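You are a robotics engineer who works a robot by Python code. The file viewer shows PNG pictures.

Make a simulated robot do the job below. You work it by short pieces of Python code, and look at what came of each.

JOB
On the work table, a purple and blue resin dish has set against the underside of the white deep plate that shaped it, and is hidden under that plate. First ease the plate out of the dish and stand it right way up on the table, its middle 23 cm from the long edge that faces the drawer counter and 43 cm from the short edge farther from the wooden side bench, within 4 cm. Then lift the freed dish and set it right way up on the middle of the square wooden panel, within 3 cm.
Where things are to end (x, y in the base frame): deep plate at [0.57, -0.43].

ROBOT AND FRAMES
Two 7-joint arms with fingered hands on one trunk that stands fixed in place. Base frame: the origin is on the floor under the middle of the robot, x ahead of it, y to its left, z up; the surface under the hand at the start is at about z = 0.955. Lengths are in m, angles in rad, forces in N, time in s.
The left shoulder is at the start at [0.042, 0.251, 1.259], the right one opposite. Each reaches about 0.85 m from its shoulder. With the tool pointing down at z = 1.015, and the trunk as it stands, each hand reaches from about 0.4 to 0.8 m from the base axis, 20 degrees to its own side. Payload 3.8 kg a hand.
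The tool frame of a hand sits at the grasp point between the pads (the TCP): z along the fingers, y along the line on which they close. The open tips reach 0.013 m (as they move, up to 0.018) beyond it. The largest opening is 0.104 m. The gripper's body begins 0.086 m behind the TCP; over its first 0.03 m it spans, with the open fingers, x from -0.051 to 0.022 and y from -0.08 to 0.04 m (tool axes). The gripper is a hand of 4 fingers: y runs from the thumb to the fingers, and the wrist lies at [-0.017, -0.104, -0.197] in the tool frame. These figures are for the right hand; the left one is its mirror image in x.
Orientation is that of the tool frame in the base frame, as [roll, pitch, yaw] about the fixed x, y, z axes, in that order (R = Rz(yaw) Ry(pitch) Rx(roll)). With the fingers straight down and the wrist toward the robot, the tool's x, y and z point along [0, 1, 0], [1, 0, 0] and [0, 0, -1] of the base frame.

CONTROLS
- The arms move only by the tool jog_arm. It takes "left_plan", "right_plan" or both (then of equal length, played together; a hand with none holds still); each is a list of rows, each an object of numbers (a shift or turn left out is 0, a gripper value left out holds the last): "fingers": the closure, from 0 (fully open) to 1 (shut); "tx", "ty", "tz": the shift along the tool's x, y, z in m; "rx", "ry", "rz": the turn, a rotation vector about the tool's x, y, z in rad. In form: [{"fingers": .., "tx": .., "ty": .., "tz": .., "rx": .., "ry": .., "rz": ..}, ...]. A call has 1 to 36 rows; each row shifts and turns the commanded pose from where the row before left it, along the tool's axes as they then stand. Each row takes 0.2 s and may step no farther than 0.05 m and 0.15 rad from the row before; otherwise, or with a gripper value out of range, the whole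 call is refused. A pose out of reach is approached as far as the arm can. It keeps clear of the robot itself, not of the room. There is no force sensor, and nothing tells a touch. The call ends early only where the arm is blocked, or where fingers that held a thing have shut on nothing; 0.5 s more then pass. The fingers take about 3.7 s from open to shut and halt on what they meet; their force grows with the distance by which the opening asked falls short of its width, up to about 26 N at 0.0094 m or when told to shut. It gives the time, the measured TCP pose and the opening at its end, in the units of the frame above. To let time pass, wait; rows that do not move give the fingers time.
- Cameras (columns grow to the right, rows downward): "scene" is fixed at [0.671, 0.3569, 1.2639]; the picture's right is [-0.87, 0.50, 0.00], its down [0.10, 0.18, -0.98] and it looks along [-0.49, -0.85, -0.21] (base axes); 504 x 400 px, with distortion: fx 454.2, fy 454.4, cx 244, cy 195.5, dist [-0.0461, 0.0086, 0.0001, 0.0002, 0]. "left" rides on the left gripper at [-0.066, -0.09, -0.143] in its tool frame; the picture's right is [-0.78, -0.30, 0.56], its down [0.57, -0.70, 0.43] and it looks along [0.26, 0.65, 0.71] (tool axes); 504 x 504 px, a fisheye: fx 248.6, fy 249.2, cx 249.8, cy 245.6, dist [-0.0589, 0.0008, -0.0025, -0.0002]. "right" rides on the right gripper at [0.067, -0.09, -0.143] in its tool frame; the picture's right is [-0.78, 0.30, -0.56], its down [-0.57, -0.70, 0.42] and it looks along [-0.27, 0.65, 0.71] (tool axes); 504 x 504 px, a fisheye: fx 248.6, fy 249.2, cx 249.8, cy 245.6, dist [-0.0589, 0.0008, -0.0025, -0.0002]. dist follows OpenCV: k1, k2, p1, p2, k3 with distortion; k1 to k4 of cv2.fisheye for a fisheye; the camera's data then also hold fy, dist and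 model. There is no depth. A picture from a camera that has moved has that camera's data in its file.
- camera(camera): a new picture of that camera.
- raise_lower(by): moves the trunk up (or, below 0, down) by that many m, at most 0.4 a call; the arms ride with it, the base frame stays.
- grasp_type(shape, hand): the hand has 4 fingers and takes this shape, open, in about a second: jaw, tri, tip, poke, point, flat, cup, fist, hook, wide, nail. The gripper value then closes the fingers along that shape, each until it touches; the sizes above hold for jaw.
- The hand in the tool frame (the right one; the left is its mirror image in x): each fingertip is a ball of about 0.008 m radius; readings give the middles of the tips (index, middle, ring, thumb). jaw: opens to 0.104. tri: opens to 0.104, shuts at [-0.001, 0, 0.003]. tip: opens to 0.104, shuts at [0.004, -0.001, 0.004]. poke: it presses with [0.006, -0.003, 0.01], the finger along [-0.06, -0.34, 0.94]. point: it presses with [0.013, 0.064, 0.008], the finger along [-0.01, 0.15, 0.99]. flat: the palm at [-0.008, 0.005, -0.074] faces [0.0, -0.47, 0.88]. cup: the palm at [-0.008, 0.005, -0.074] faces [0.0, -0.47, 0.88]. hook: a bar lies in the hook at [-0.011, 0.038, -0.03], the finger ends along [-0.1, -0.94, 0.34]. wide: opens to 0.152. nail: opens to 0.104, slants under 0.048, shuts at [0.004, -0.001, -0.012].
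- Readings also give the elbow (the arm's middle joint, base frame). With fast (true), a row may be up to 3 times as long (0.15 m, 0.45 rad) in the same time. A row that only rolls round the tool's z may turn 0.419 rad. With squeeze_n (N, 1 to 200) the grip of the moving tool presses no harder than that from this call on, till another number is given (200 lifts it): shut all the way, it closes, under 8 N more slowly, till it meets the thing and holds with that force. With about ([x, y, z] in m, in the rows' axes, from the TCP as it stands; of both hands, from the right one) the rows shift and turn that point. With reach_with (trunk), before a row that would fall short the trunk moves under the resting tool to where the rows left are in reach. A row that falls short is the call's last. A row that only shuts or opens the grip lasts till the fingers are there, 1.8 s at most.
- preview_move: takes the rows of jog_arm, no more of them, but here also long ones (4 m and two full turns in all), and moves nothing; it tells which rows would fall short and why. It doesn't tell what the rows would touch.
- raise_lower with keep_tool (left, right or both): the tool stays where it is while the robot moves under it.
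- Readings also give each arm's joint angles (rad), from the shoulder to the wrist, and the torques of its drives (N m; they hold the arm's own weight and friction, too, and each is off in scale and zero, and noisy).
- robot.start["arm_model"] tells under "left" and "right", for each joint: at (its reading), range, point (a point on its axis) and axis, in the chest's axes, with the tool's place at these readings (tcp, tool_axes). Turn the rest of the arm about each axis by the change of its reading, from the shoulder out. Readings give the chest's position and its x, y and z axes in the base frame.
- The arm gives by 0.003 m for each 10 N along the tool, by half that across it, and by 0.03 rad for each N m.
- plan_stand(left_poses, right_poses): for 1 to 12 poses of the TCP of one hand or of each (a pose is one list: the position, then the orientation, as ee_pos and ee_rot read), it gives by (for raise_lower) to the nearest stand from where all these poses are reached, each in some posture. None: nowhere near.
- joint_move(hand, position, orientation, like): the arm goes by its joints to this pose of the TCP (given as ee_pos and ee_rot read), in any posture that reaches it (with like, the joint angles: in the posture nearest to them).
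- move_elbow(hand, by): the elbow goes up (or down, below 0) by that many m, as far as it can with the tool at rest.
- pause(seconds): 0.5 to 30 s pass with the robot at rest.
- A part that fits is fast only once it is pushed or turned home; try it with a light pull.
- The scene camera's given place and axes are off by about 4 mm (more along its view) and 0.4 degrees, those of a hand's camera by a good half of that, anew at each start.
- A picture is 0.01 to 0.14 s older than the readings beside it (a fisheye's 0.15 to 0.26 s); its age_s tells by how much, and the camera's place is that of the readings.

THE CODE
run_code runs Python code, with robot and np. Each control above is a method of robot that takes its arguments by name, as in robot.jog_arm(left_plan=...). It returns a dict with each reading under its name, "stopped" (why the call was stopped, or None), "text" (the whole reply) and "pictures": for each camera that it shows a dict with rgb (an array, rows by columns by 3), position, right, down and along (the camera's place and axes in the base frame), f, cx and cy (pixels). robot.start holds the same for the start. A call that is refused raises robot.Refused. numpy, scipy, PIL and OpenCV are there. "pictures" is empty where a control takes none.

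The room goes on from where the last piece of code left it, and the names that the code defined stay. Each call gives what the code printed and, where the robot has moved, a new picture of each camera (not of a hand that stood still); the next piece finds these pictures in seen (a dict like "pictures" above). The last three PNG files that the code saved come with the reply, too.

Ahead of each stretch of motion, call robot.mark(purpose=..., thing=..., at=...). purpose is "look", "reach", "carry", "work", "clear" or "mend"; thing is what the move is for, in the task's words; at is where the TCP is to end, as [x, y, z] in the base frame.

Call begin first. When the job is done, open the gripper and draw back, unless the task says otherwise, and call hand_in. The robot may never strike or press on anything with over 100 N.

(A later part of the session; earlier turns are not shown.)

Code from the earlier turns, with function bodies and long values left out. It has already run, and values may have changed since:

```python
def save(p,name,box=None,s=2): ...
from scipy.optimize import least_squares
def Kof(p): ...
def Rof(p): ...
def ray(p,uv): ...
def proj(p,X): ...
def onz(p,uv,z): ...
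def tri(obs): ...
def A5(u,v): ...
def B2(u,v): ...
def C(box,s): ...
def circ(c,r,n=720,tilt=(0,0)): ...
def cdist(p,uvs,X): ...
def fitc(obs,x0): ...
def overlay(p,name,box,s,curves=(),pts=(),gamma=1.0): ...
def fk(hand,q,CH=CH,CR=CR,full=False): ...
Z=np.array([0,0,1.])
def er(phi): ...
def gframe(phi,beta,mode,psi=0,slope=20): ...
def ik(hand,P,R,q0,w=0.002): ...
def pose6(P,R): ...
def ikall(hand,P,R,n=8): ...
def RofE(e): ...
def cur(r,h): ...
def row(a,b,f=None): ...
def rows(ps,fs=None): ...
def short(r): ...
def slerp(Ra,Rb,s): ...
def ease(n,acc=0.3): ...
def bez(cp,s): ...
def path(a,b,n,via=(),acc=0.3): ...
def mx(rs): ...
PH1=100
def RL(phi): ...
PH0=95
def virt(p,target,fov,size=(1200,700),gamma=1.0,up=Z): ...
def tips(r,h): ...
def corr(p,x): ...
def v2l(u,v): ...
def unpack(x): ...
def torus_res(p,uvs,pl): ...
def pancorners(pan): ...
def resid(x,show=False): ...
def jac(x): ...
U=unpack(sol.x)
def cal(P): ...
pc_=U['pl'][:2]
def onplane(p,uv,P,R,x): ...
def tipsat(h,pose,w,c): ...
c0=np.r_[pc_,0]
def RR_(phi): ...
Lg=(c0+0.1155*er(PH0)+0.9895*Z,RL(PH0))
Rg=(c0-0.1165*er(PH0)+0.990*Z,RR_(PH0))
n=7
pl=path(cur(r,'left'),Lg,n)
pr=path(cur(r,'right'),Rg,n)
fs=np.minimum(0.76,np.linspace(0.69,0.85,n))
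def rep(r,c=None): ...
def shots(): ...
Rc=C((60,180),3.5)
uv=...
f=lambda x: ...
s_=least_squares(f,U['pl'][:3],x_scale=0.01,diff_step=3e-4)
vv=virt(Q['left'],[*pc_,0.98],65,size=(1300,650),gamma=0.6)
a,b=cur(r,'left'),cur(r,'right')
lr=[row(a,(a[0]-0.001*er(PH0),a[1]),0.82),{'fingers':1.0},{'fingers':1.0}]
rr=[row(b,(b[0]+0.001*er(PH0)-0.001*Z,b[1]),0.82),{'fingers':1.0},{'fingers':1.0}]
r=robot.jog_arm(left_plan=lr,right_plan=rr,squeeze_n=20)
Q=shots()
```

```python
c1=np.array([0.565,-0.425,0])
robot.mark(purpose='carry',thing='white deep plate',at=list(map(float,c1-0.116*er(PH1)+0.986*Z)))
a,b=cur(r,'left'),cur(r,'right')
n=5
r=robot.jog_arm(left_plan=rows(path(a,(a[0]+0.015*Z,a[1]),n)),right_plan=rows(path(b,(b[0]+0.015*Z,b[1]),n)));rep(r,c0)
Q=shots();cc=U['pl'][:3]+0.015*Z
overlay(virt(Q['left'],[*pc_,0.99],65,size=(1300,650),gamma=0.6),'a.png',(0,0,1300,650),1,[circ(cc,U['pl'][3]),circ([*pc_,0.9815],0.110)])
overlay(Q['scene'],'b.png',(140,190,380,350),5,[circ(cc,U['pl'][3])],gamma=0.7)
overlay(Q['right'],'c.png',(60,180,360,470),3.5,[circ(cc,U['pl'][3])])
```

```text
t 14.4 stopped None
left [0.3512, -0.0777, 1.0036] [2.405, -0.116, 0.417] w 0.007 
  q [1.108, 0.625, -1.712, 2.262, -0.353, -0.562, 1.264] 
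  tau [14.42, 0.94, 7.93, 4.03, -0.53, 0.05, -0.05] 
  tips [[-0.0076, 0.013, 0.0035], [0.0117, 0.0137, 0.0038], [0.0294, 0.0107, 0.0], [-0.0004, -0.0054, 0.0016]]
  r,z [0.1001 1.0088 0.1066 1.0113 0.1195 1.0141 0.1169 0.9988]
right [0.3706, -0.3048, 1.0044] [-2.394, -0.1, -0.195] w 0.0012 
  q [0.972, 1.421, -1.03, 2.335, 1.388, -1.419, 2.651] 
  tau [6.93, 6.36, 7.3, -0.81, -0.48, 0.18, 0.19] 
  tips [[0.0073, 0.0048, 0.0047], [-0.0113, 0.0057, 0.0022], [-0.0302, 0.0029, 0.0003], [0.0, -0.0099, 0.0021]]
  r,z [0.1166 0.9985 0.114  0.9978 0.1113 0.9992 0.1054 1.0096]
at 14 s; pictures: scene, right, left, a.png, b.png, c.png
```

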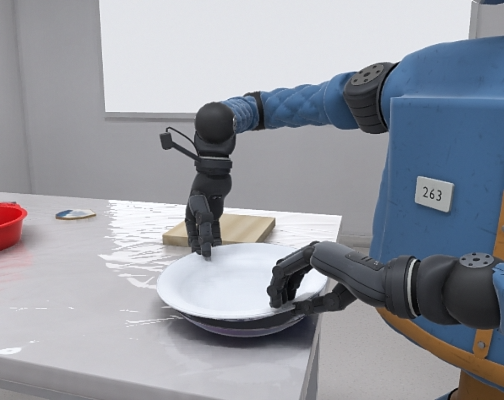

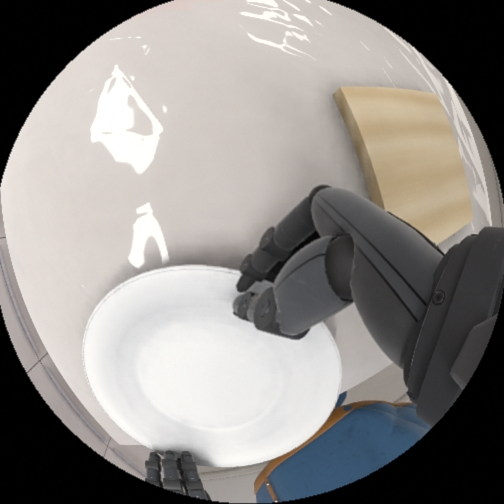

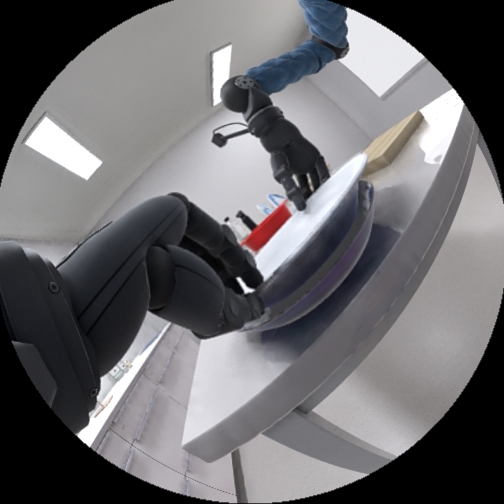

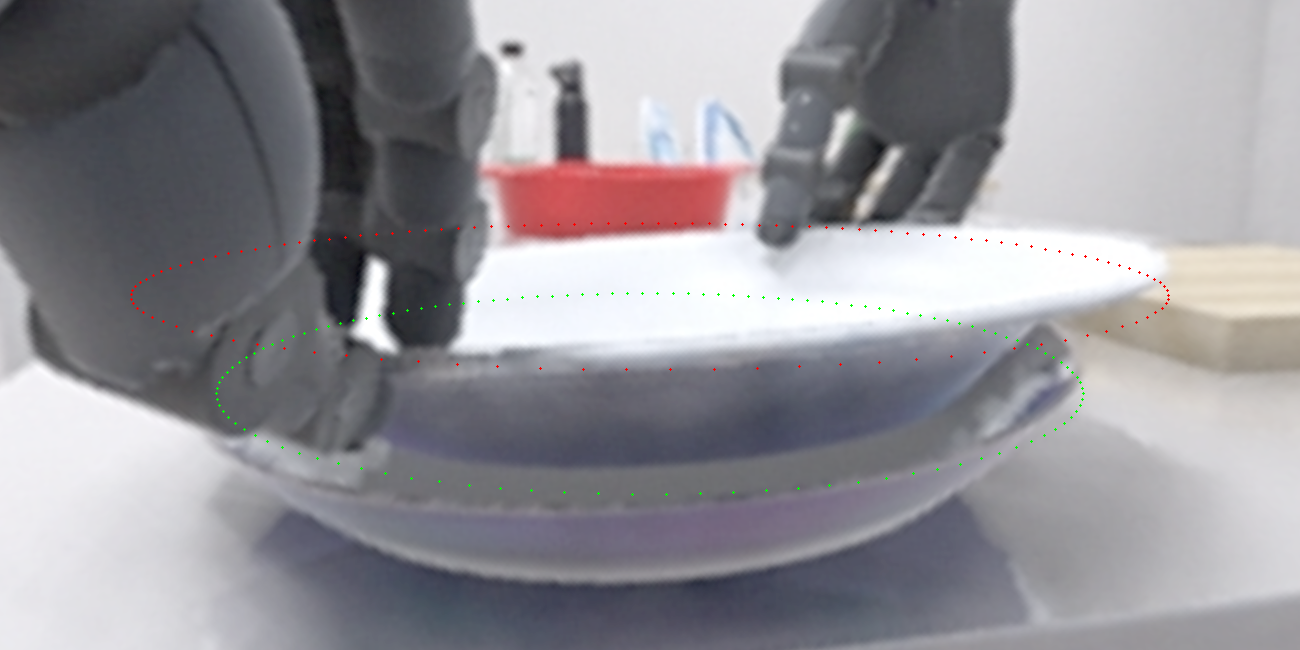

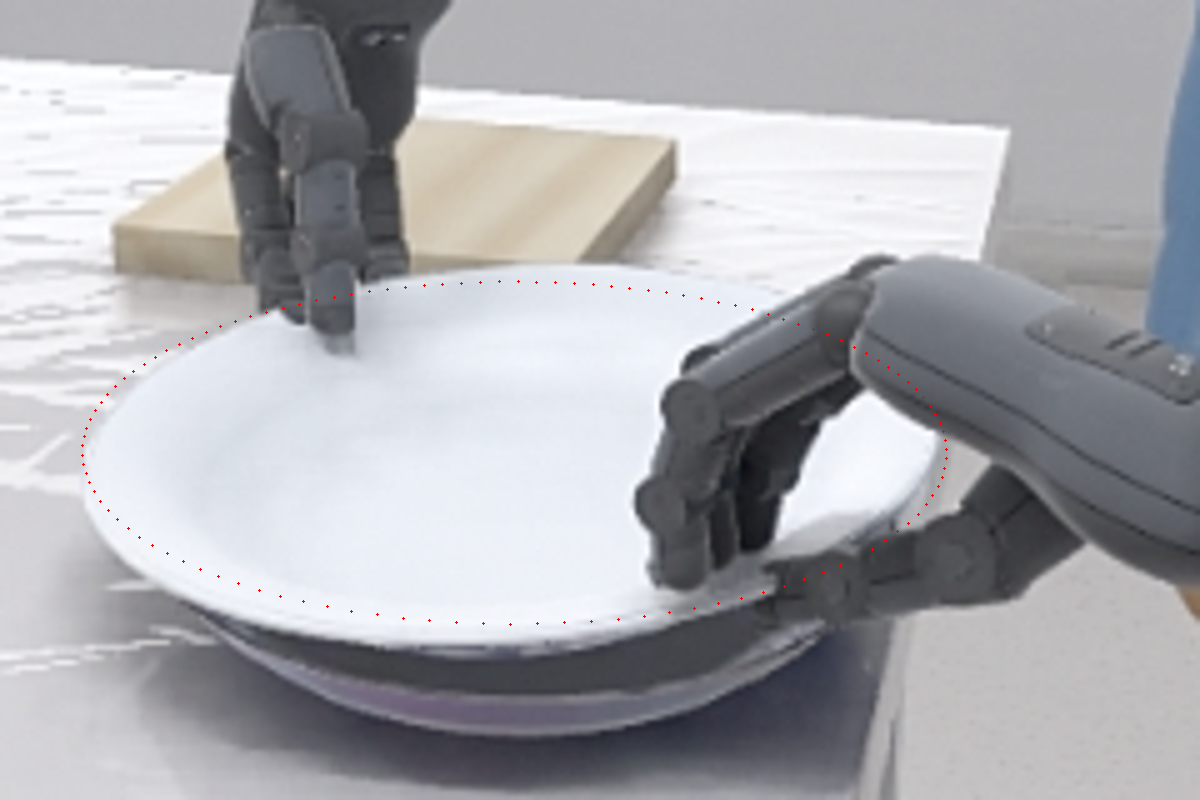

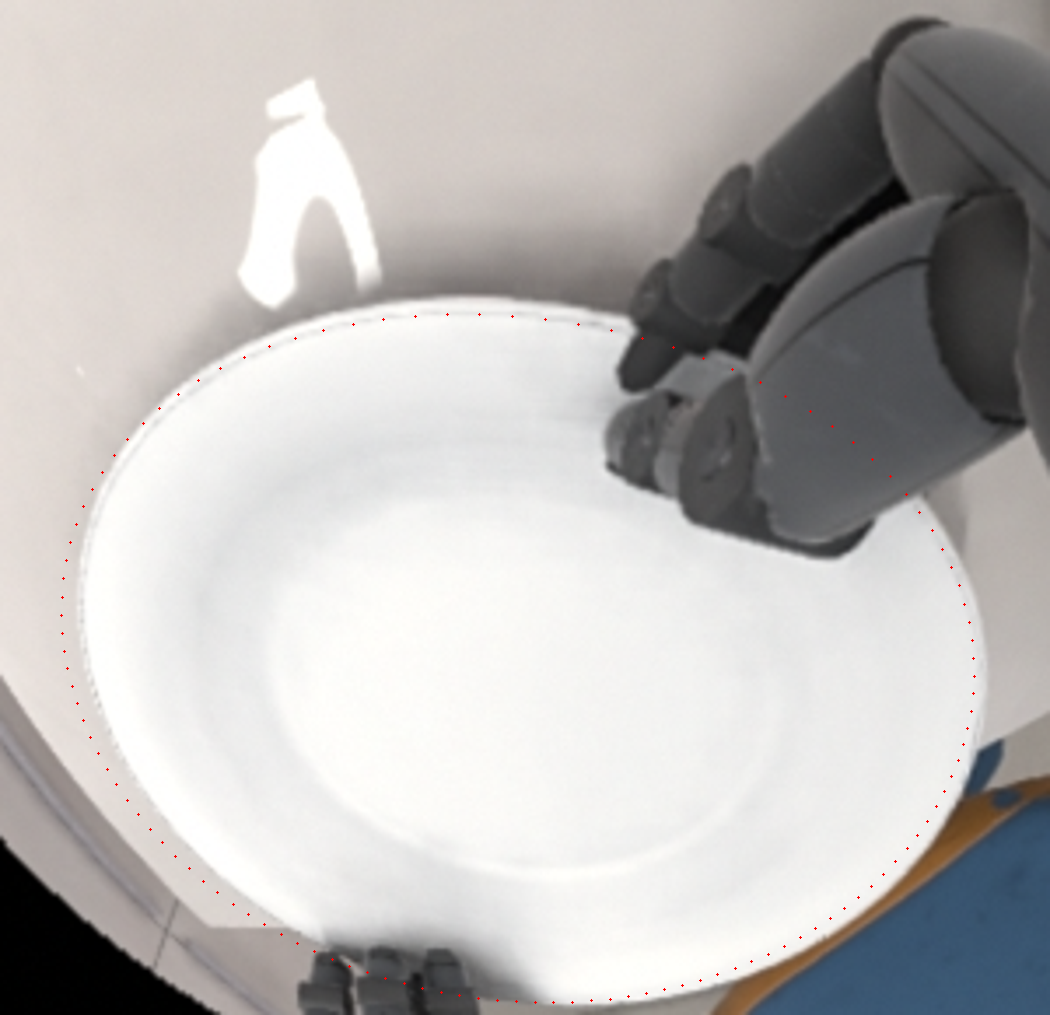

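```python
vv=virt(Q['left'],[*pc_,0.99],65,size=(1300,650),gamma=0.6);Sb=C((140,190),5)
dl=[(300,484),(450,508),(600,513),(750,503),(900,472),(1000,436),(1060,402),(1081,375),(1068,345),(1040,322)]
ds=[Sb(*a) for a in [(200,612),(300,665),(400,692),(520,702),(640,692),(760,660),(825,628)]]
f=lambda x:np.r_[cdist(vv,dl,circ(x[:3],0.110,tilt=x[3:]))/4,cdist(Q['scene'],ds,circ(x[:3],0.110,tilt=x[3:]))]
def lsq(f,x0):
    J=lambda x:np.stack([(f(x+2e-4*e)-f(x-2e-4*e))/4e-4 for e in np.eye(len(x))],1)
    s=least_squares(f,x0,jac=J,x_scale=0.01);print(s.x,np.round(s.fun,1));return s.x
xd=lsq(f,[*pc_,0.985,0,0])
uv=[Rc(*a) for a in [(79,590),(100,485),(160,402),(250,340),(350,308),(460,295),(570,303),(935,515),(975,600),(987,680),(965,790),(880,898),(750,970),(600,1002),(270,910),(160,810),(100,710)]]
us=[Sb(*a) for a in [(85,475),(115,400),(200,340),(470,268),(580,264),(700,274),(130,560),(250,620),(400,650),(520,655)]]
f=lambda x:np.r_[cdist(Q['right'],uv,circ(x[:3],0.1256,tilt=x[3:])),cdist(Q['scene'],us,circ(x[:3],0.127,tilt=x[3:]))]
xp=lsq(f,[*pc_,1.005,0,0])
overlay(virt(Q['left'],[0.30,-0.23,0.99],32,size=(1300,800),gamma=0.6),'a.png',(0,0,1300,800),1,[circ(xd[:3],0.11,tilt=xd[3:])],list(tips(r,'right')))
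overlay(Q['right'],'b.png',(180,210,350,350),7,[],gamma=1.0)
overlay(Q['scene'],'c.png',(160,210,260,280),11,[],gamma=0.8)
```

```text
[ 0.3622 -0.1904  0.9854 -0.0088 -0.0765] [-1.2 -0.4 -0.3 -0.4  0.6  1.1  0.1 -1.   0.4  0.6  0.2  0.2  0.1  0.4  0.8  0.8  0.2]
[ 0.3608 -0.1943  1.0052 -0.0691 -0.0129] [ 0.3 -0.3 -0.  -0.3 -0.1 -0.6 -0.8  0.5  0.9  0.7 -0.4 -0.3  0.3 -0.3  0.1  0.1 -0.3  1.9  0.3  0.1 -0.4 -0.4 -0.5  1.5  0.8 -0.3 -1.2]
at 14 s; pictures: a.png, b.png, c.png
```

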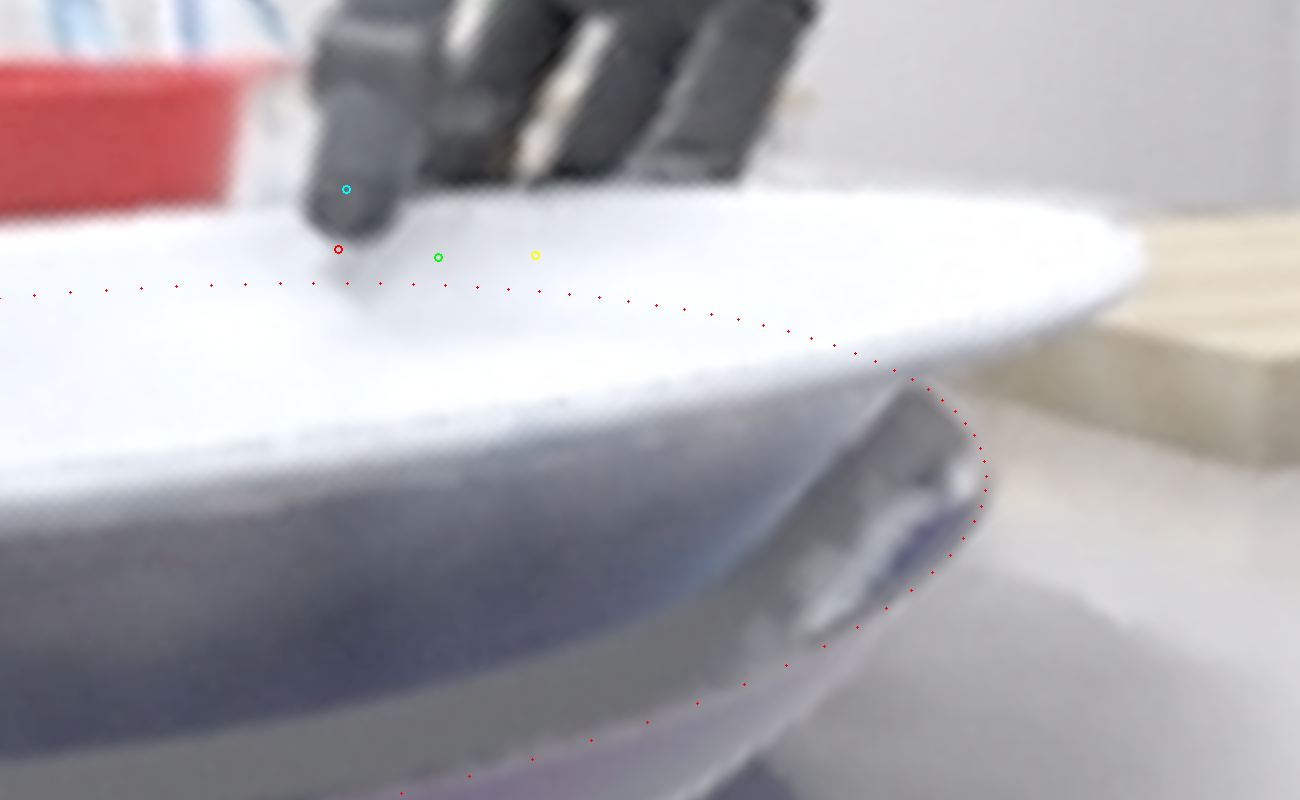

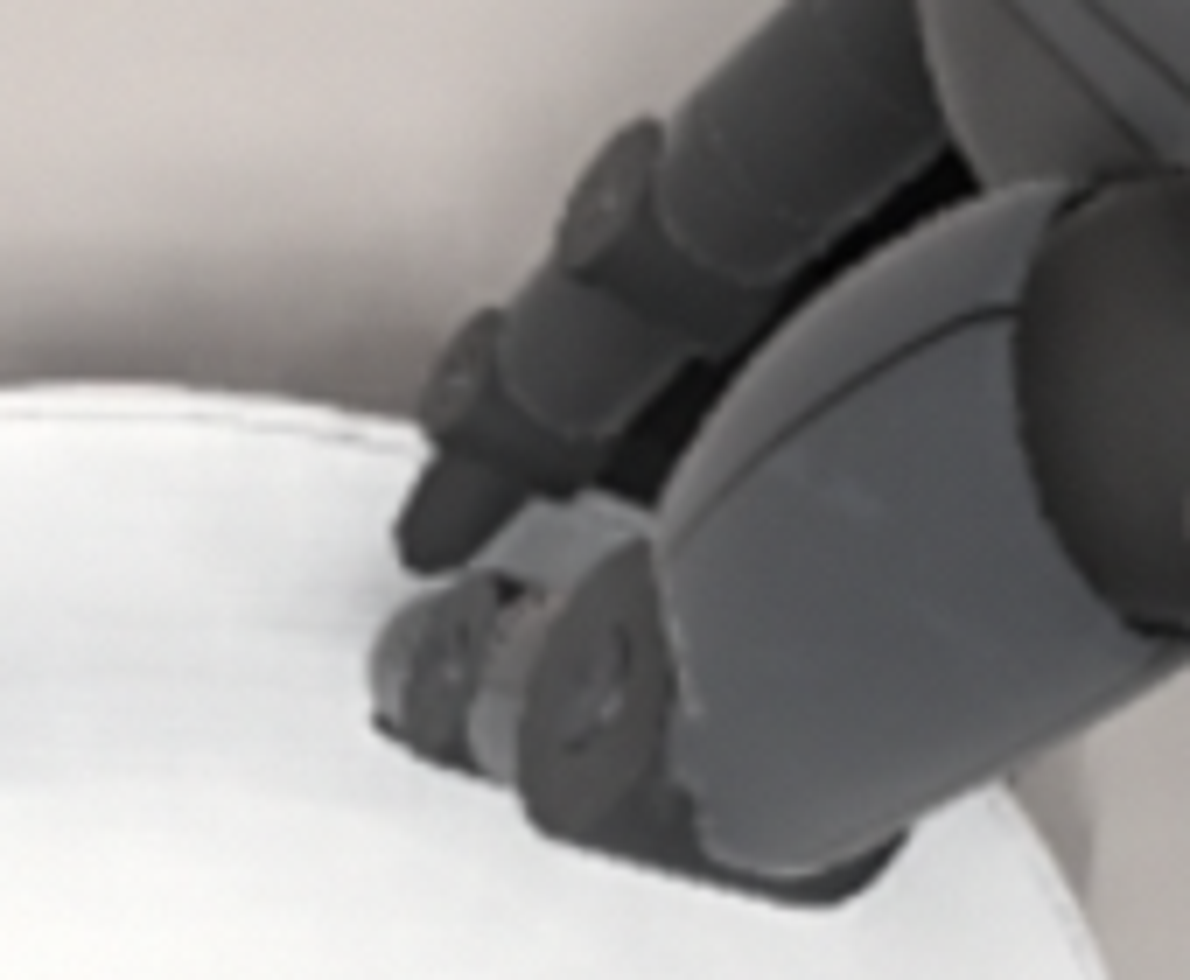

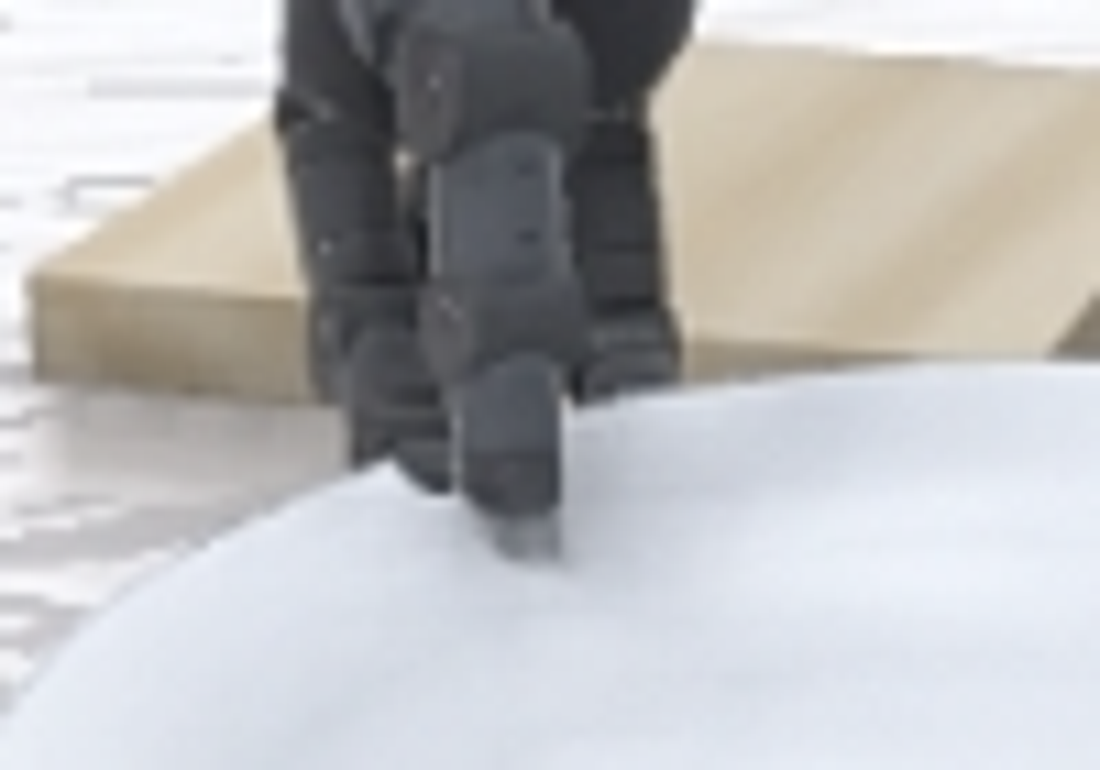

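```python
a,b=cur(r,'left'),cur(r,'right')
def RR_(phi): return gframe(phi+180,48,'fu',-10)
b1=(b[0]-0.0125*Z,b[1]); b2=(b1[0]-0.007*er(PH0)+0.0025*Z+0.003*er(PH0-90),RR_(PH0))
robot.mark(purpose='mend',thing='white deep plate',at=list(map(float,b2[0])))
lr=rows(path(a,(a[0]-0.0125*Z,a[1]),4)); rr=rows(path(b,b1,4))
rr+=[{'fingers':0.82}]+rows(path(b1,b2,3)); lr+=[{'tx':0.0}]*4
r=robot.jog_arm(left_plan=lr,right_plan=rr,squeeze_n=16);rep(r,c0)
Q=shots();cc=U['pl'][:3]
overlay(virt(Q['left'],[*pc_,0.99],65,size=(1300,650),gamma=0.6),'a.png',(0,0,1300,650),1,[circ(cc,U['pl'][3]),circ([*pc_,0.9815],0.110)])
overlay(Q['scene'],'b.png',(140,190,380,350),5,[circ(cc,U['pl'][3])],gamma=0.7)
overlay(Q['right'],'c.png',(60,180,360,480),3.5,[circ(cc,U['pl'][3])])
```

```text
t 17.3 stopped None
left [0.35, -0.078, 0.9943] [2.398, -0.12, 0.418] w 0.0068 
  q [1.059, 0.628, -1.7, 2.239, -0.401, -0.541, 1.264] 
  tau [13.34, 1.66, 5.61, 3.13, 0.11, 0.15, 0.18] 
  tips [[-0.0086, 0.0137, 0.004], [0.0117, 0.0137, 0.0038], [0.0303, 0.0095, -0.0003], [-0.0001, -0.006, 0.0022]]
  r,z [0.0989 0.9996 0.1063 1.0021 0.1205 1.0045 0.1168 0.9886]
right [0.374, -0.3125, 0.9937] [-2.405, -0.057, -0.074] w 0.0204 
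  q [0.967, 1.395, -1.033, 2.251, 1.424, -1.44, 2.468] 
  tau [7.0, 4.96, 6.77, -0.06, -0.17, 0.35, 0.08] 
  tips [[0.008, 0.0177, 0.0042], [-0.011, 0.0169, 0.0043], [-0.0315, 0.0178, 0.0003], [0.0003, -0.018, 0.0022]]
  r,z [0.1338 0.9792 0.13   0.9786 0.1331 0.9797 0.1073 1.0042]
at 17 s; pictures: scene, right, left, a.png, b.png, c.png
```

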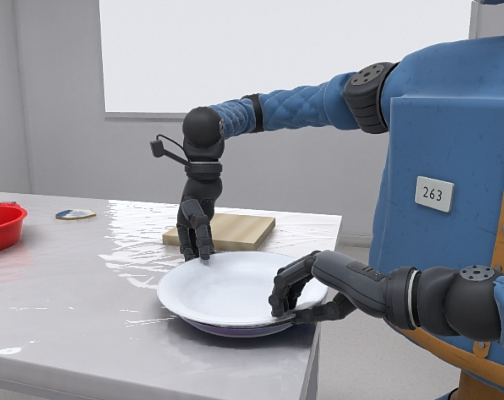

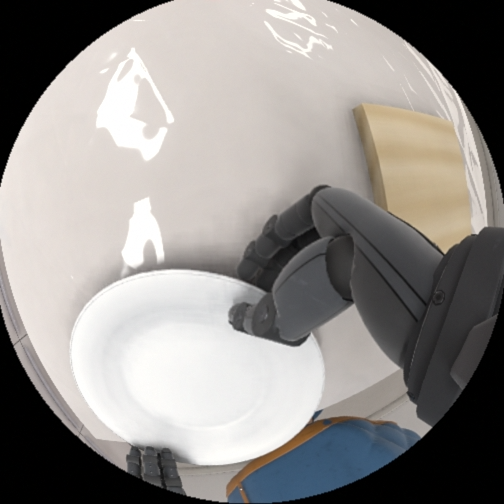

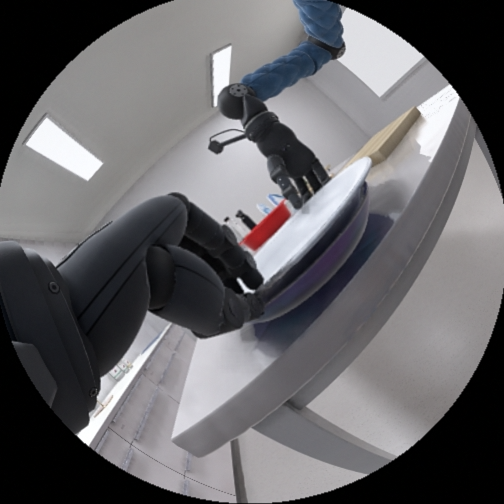

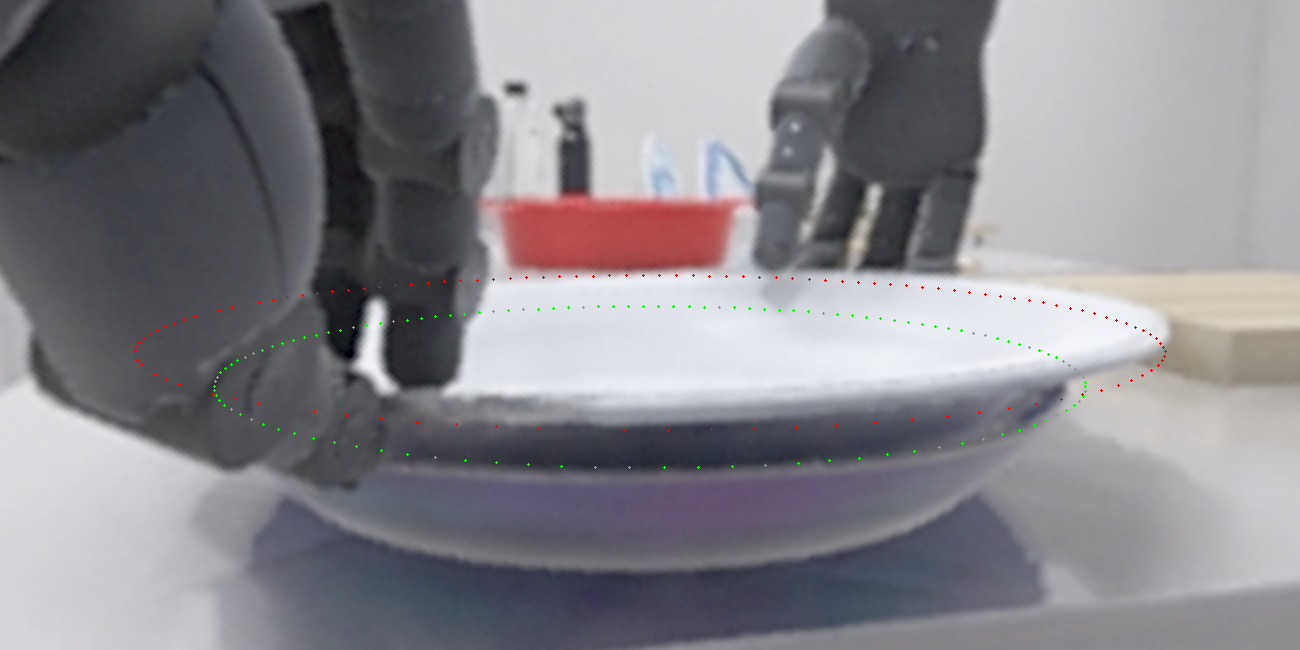

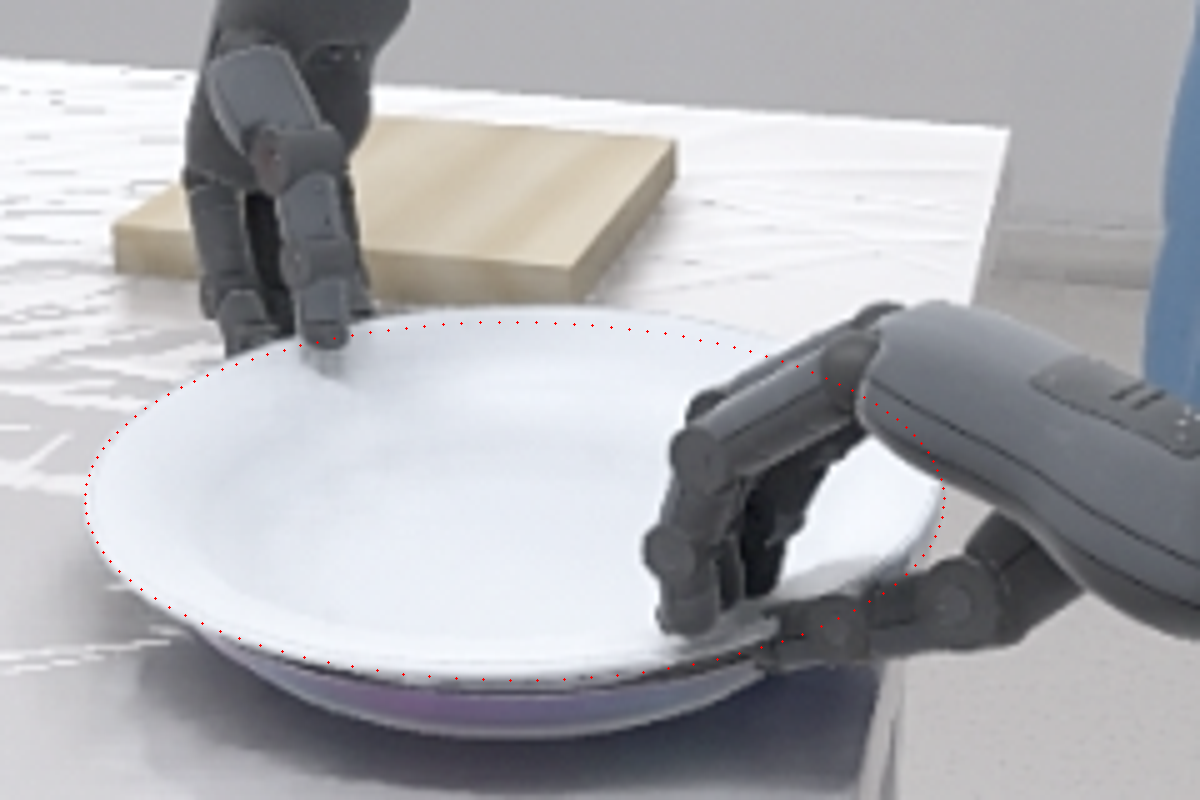

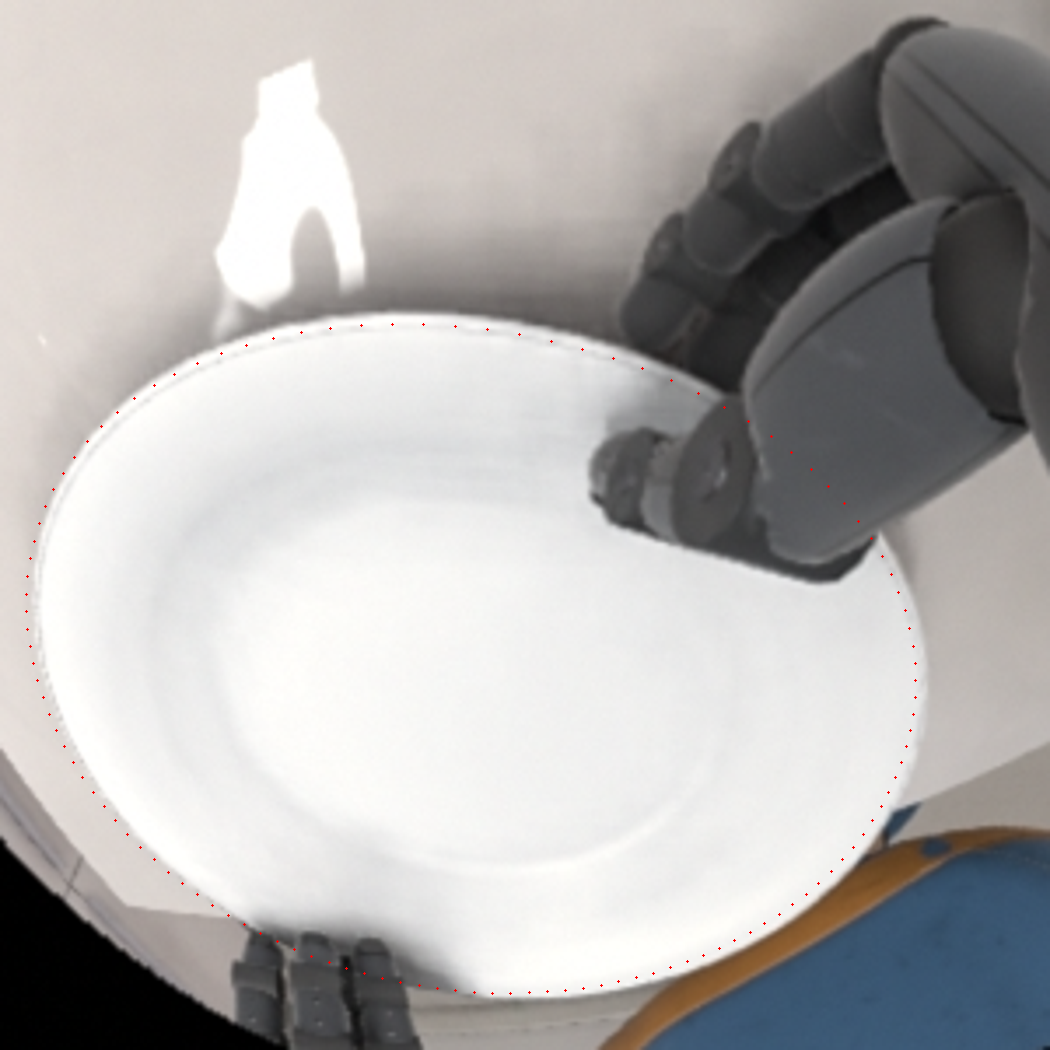

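```python
a,b=cur(r,'left'),cur(r,'right')
robot.mark(purpose='carry',thing='white deep plate',at=list(map(float,c1-0.119*er(97)+0.99*Z)))
lr=[{'fingers':1.0}]*2+rows(path(a,(a[0]+0.014*Z,a[1]),4)); rr=[{'fingers':1.0}]*2+rows(path(b,(b[0]+0.014*Z,b[1]),4))
r=robot.jog_arm(left_plan=lr,right_plan=rr,squeeze_n=16);rep(r,c0)
Q=shots();cc=U['pl'][:3]+0.015*Z
overlay(virt(Q['left'],[*pc_,0.99],65,size=(1300,650),gamma=0.6),'a.png',(0,0,1300,650),1,[circ(cc,U['pl'][3]),circ([*pc_,0.9815],0.110)])
overlay(Q['scene'],'b.png',(140,190,380,350),5,[circ(cc,U['pl'][3])],gamma=0.7)
overlay(Q['right'],'c.png',(60,180,360,480),3.5,[circ(cc,U['pl'][3])])
```

```text
t 20.0 stopped None
left [0.3509, -0.077, 1.0057] [2.404, -0.119, 0.419] w 0.0069 
  q [1.105, 0.628, -1.705, 2.267, -0.342, -0.564, 1.251] 
  tau [15.35, -0.66, 7.3, 3.72, -0.36, 0.22, 0.1] 
  tips [[-0.0075, 0.01, 0.0032], [0.0118, 0.0116, 0.0017], [0.0306, 0.0079, -0.0014], [0.0, -0.0053, 0.0019]]
  r,z [0.1032 1.0091 0.11   1.0136 0.1234 1.0156 0.1175 1.0008]
right [0.3724, -0.313, 1.0088] [-2.406, -0.059, -0.077] w 0.0008 
  q [0.99, 1.405, -1.009, 2.265, 1.456, -1.471, 2.477] 
  tau [8.03, 4.19, 7.0, 0.52, 0.17, 0.61, 0.15] 
  tips [[0.007, 0.0014, 0.0022], [-0.011, 0.0031, 0.0027], [-0.0288, -0.0014, -0.0011], [-0.0009, -0.0026, -0.001]]
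  r,z [0.1232 1.0066 0.1213 1.0041 0.1203 1.0089 0.1208 1.0112]
at 20 s; pictures: scene, right, left, a.png, b.png, c.png
```

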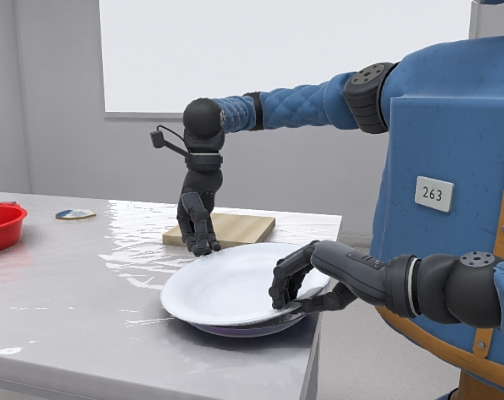

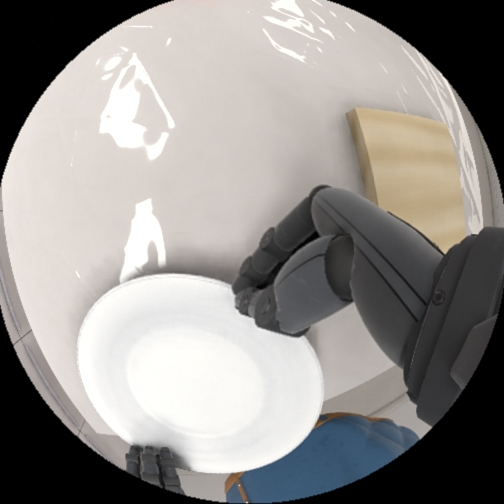

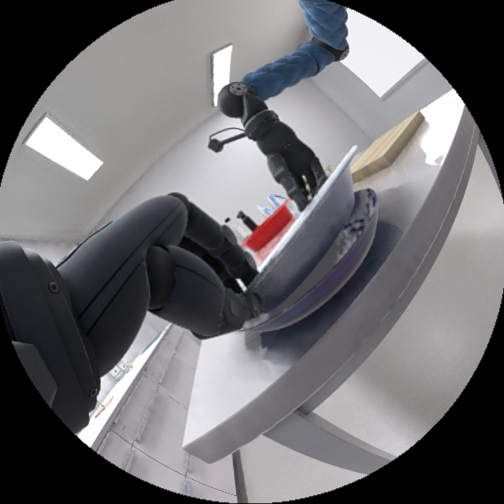

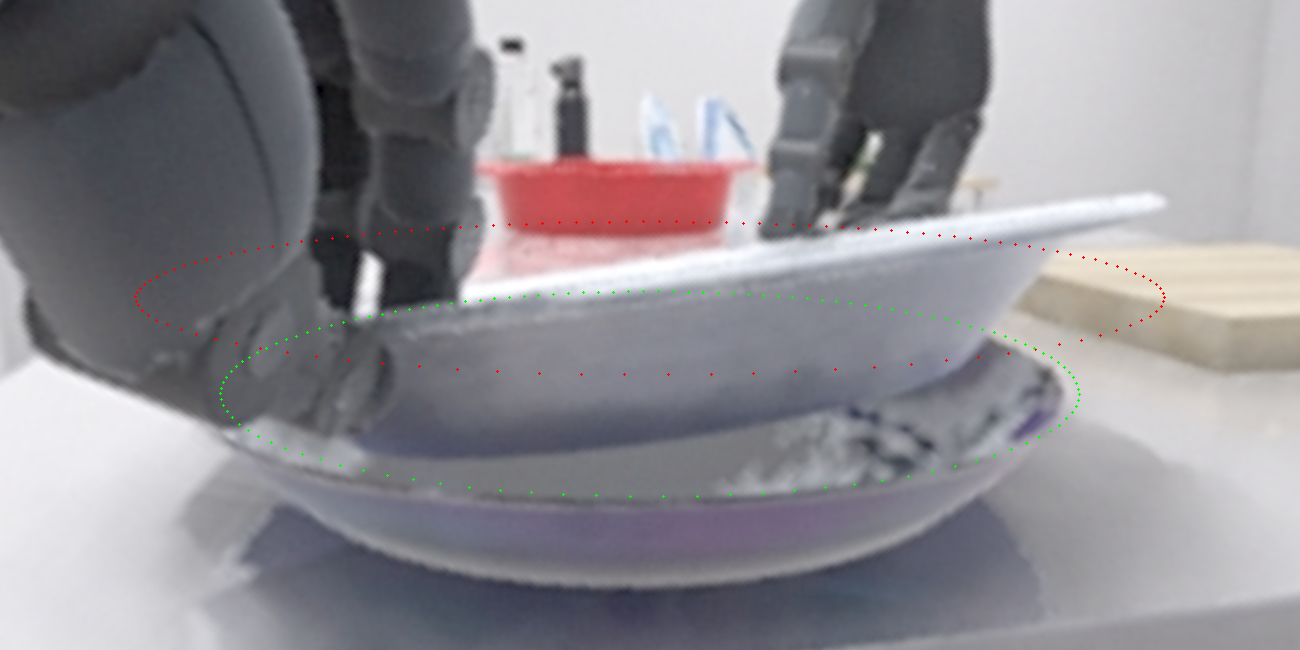

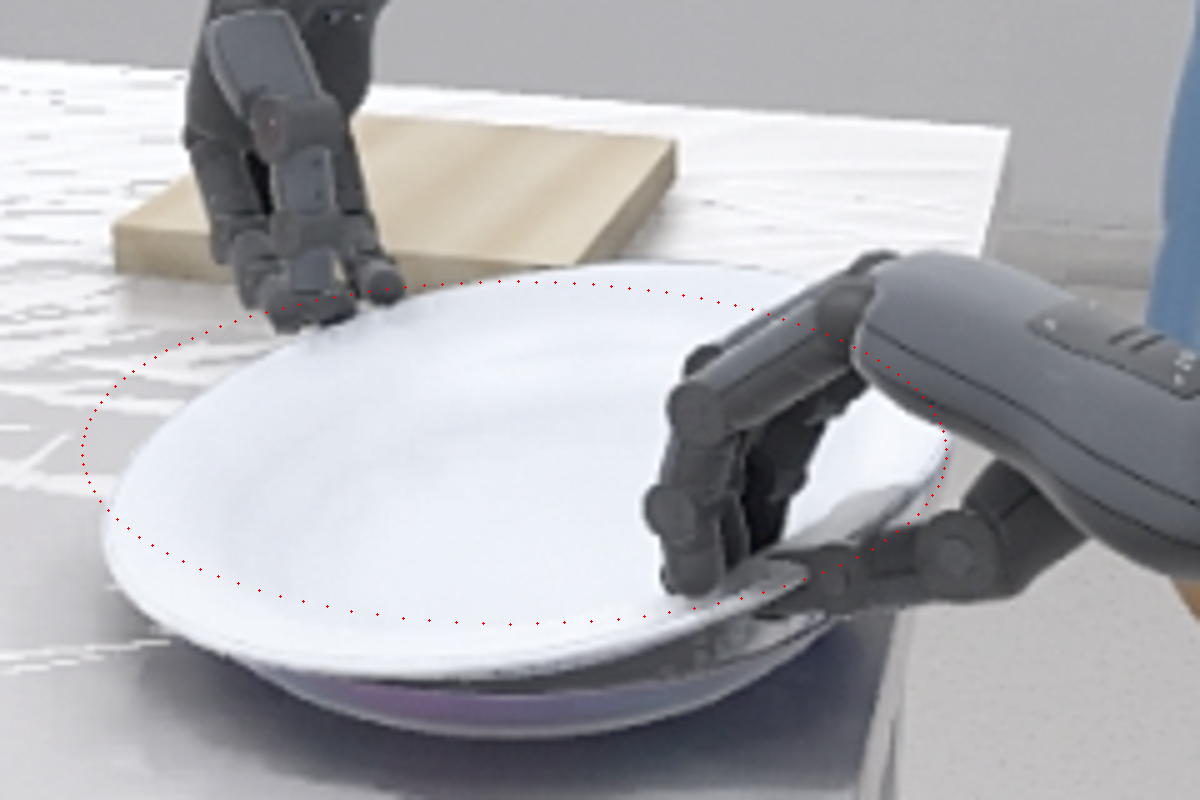

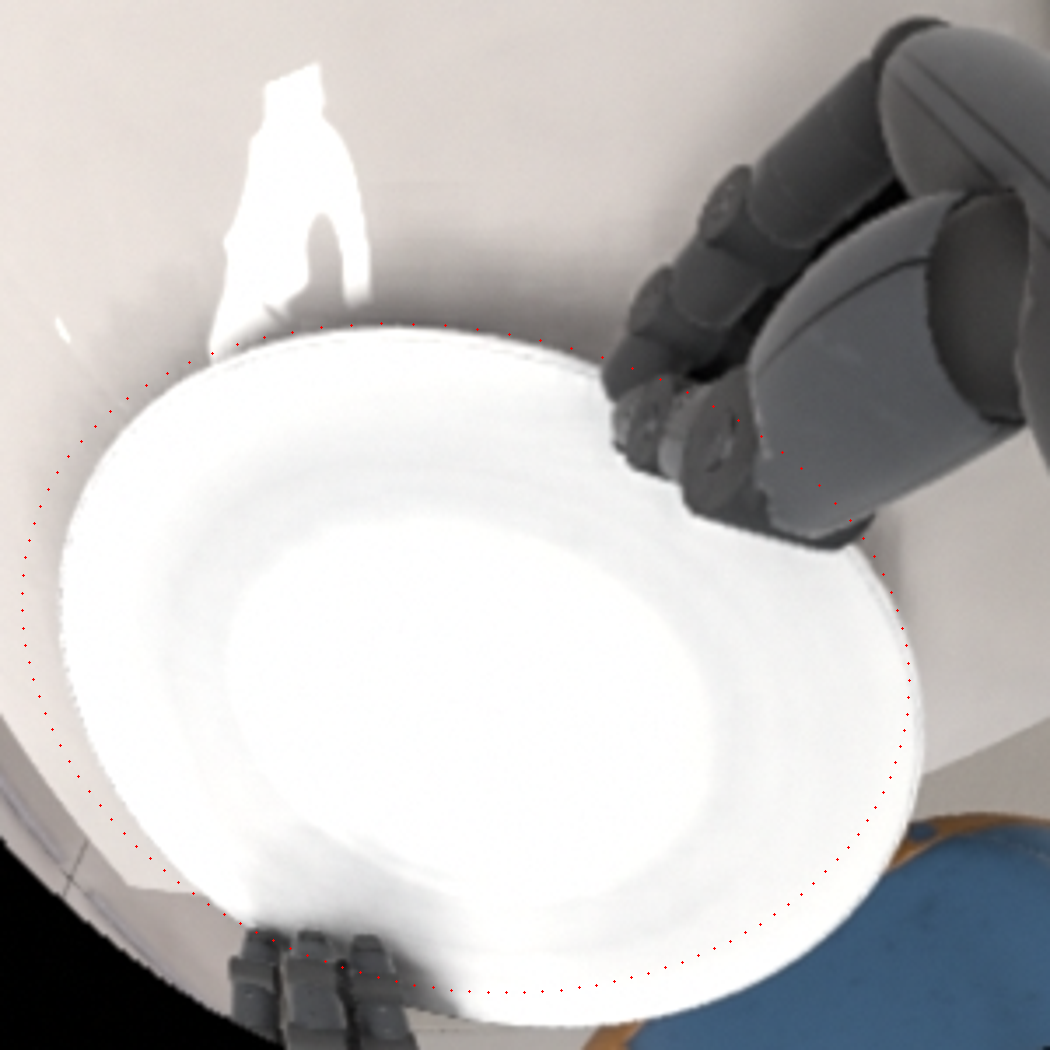

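```python
vv=virt(Q['left'],[*pc_,0.99],65,size=(1300,650),gamma=0.6)
dl=[(225,440),(300,472),(450,499),(600,506),(750,501),(900,482),(1000,452),(1050,422),(1062,398),(1048,370),(1000,345)]
ds=[Sb(*a) for a in [(380,686),(450,694),(520,696),(640,686),(760,653),(825,620)]]
xd=lsq(lambda x:np.r_[cdist(vv,dl,circ(x[:3],x[5],tilt=x[3:5]))/4,cdist(Q['scene'],ds,circ(x[:3],x[5],tilt=x[3:5]))],[*pc_,0.982,0,0,0.11])
uv=[Rc(*a) for a in [(59,600),(78,500),(140,412),(230,355),(320,331),(410,325),(500,336),(580,360),(880,580),(915,660),(924,760),(895,865),(820,948),(700,1008),(570,1026),(200,890),(120,795),(72,690)]]
us=[Sb(*a) for a in [(104,535),(125,465),(200,388),(280,340),(470,277),(580,264),(700,264),(780,273),(140,608),(250,662),(400,682),(520,678),(640,655),(945,440)]]
xp=lsq(lambda x:np.r_[cdist(Q['right'],uv,circ(x[:3],0.1256,tilt=x[3:])),cdist(Q['scene'],us,circ(x[:3],0.127,tilt=x[3:]))],[*pc_,1.0,-0.15,0.03])
def plate_frame(xp):
    n=np.array([-xp[3],-xp[4],1]);n/=np.linalg.norm(n);return xp[:3],n
def rz(X,xp):
    c,n=plate_frame(xp);d=np.atleast_2d(X)-c;h=d@n;return np.c_[np.linalg.norm(d-h[:,None]*n,axis=1),h]
print('left tips rel plate',rz(tips(r,'left'),xp).ravel(),'\nright',rz(tips(r,'right'),xp).ravel())
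sil=np.array([(1166,203),(1150,217),(1110,230),(1070,243),(1046,256),(1025,285),(1000,322),(970,360),(930,383),(850,408),(700,435),(600,448)],float)
t=np.linspace(0,len(sil)-1,400);uv=np.c_[np.interp(t,range(len(sil)),sil[:,0]),np.interp(t,range(len(sil)),sil[:,1])];d=ray(vv,uv);c,n=plate_frame(xp)
for h in np.arange(0,-0.038,-0.003):
    tt=((c+h*n-vv['position'])@n)/(d@n);print(round(h,3),rz(vv['position']+d*tt[:,None],xp)[:,0].min().round(4))
overlay(vv,'a.png',(0,0,1300,650),1,[circ(xp[:3],0.1256,tilt=xp[3:]),circ(xd[:3],xd[5],tilt=xd[3:5])],list(tips(r,'left')))
overlay(Q['scene'],'b.png',(250,270,350,340),11,[],list(tips(r,'left')),gamma=0.6)
```

```text
[ 0.3644 -0.1885  0.9809  0.0062 -0.0054  0.1102] [-0.9 -0.9 -0.6 -0.   0.2 -0.   0.3  0.  -0.2 -0.3  0.5  0.3  0.4  0.5  0.6  0.9  0.9]
[ 0.3577 -0.1875  1.0045 -0.183   0.0335] [-0.4 -0.4 -0.1 -0.1 -0.1 -0.5 -0.4  0.4 -0.1  0.   0.1 -1.6 -1.4 -0.9  0.  -0.6 -0.4 -0.4  1.6  0.6 -0.4 -0.7 -0.4  0.8  1.8  2.2  1.5  0.7 -0.4 -1.5 -1.8
  3.1]
left tips rel plate [ 0.0992 -0.0005  0.1065  0.0067  0.1201  0.011   0.1131 -0.0087] 
right [0.1271 0.0102 0.1252 0.0044 0.1237 0.0058 0.1244 0.0132]
0.0 0.1217
-0.003 0.1106
-0.006 0.1007
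-0.009 0.0968
-0.012 0.0943
-0.015 0.0918
-0.018 0.0894
-0.021 0.0871
-0.024 0.0843
-0.027 0.0816
-0.03 0.0774
-0.033 0.0631
-0.036 0.0469
at 20 s; pictures: a.png, b.png
```

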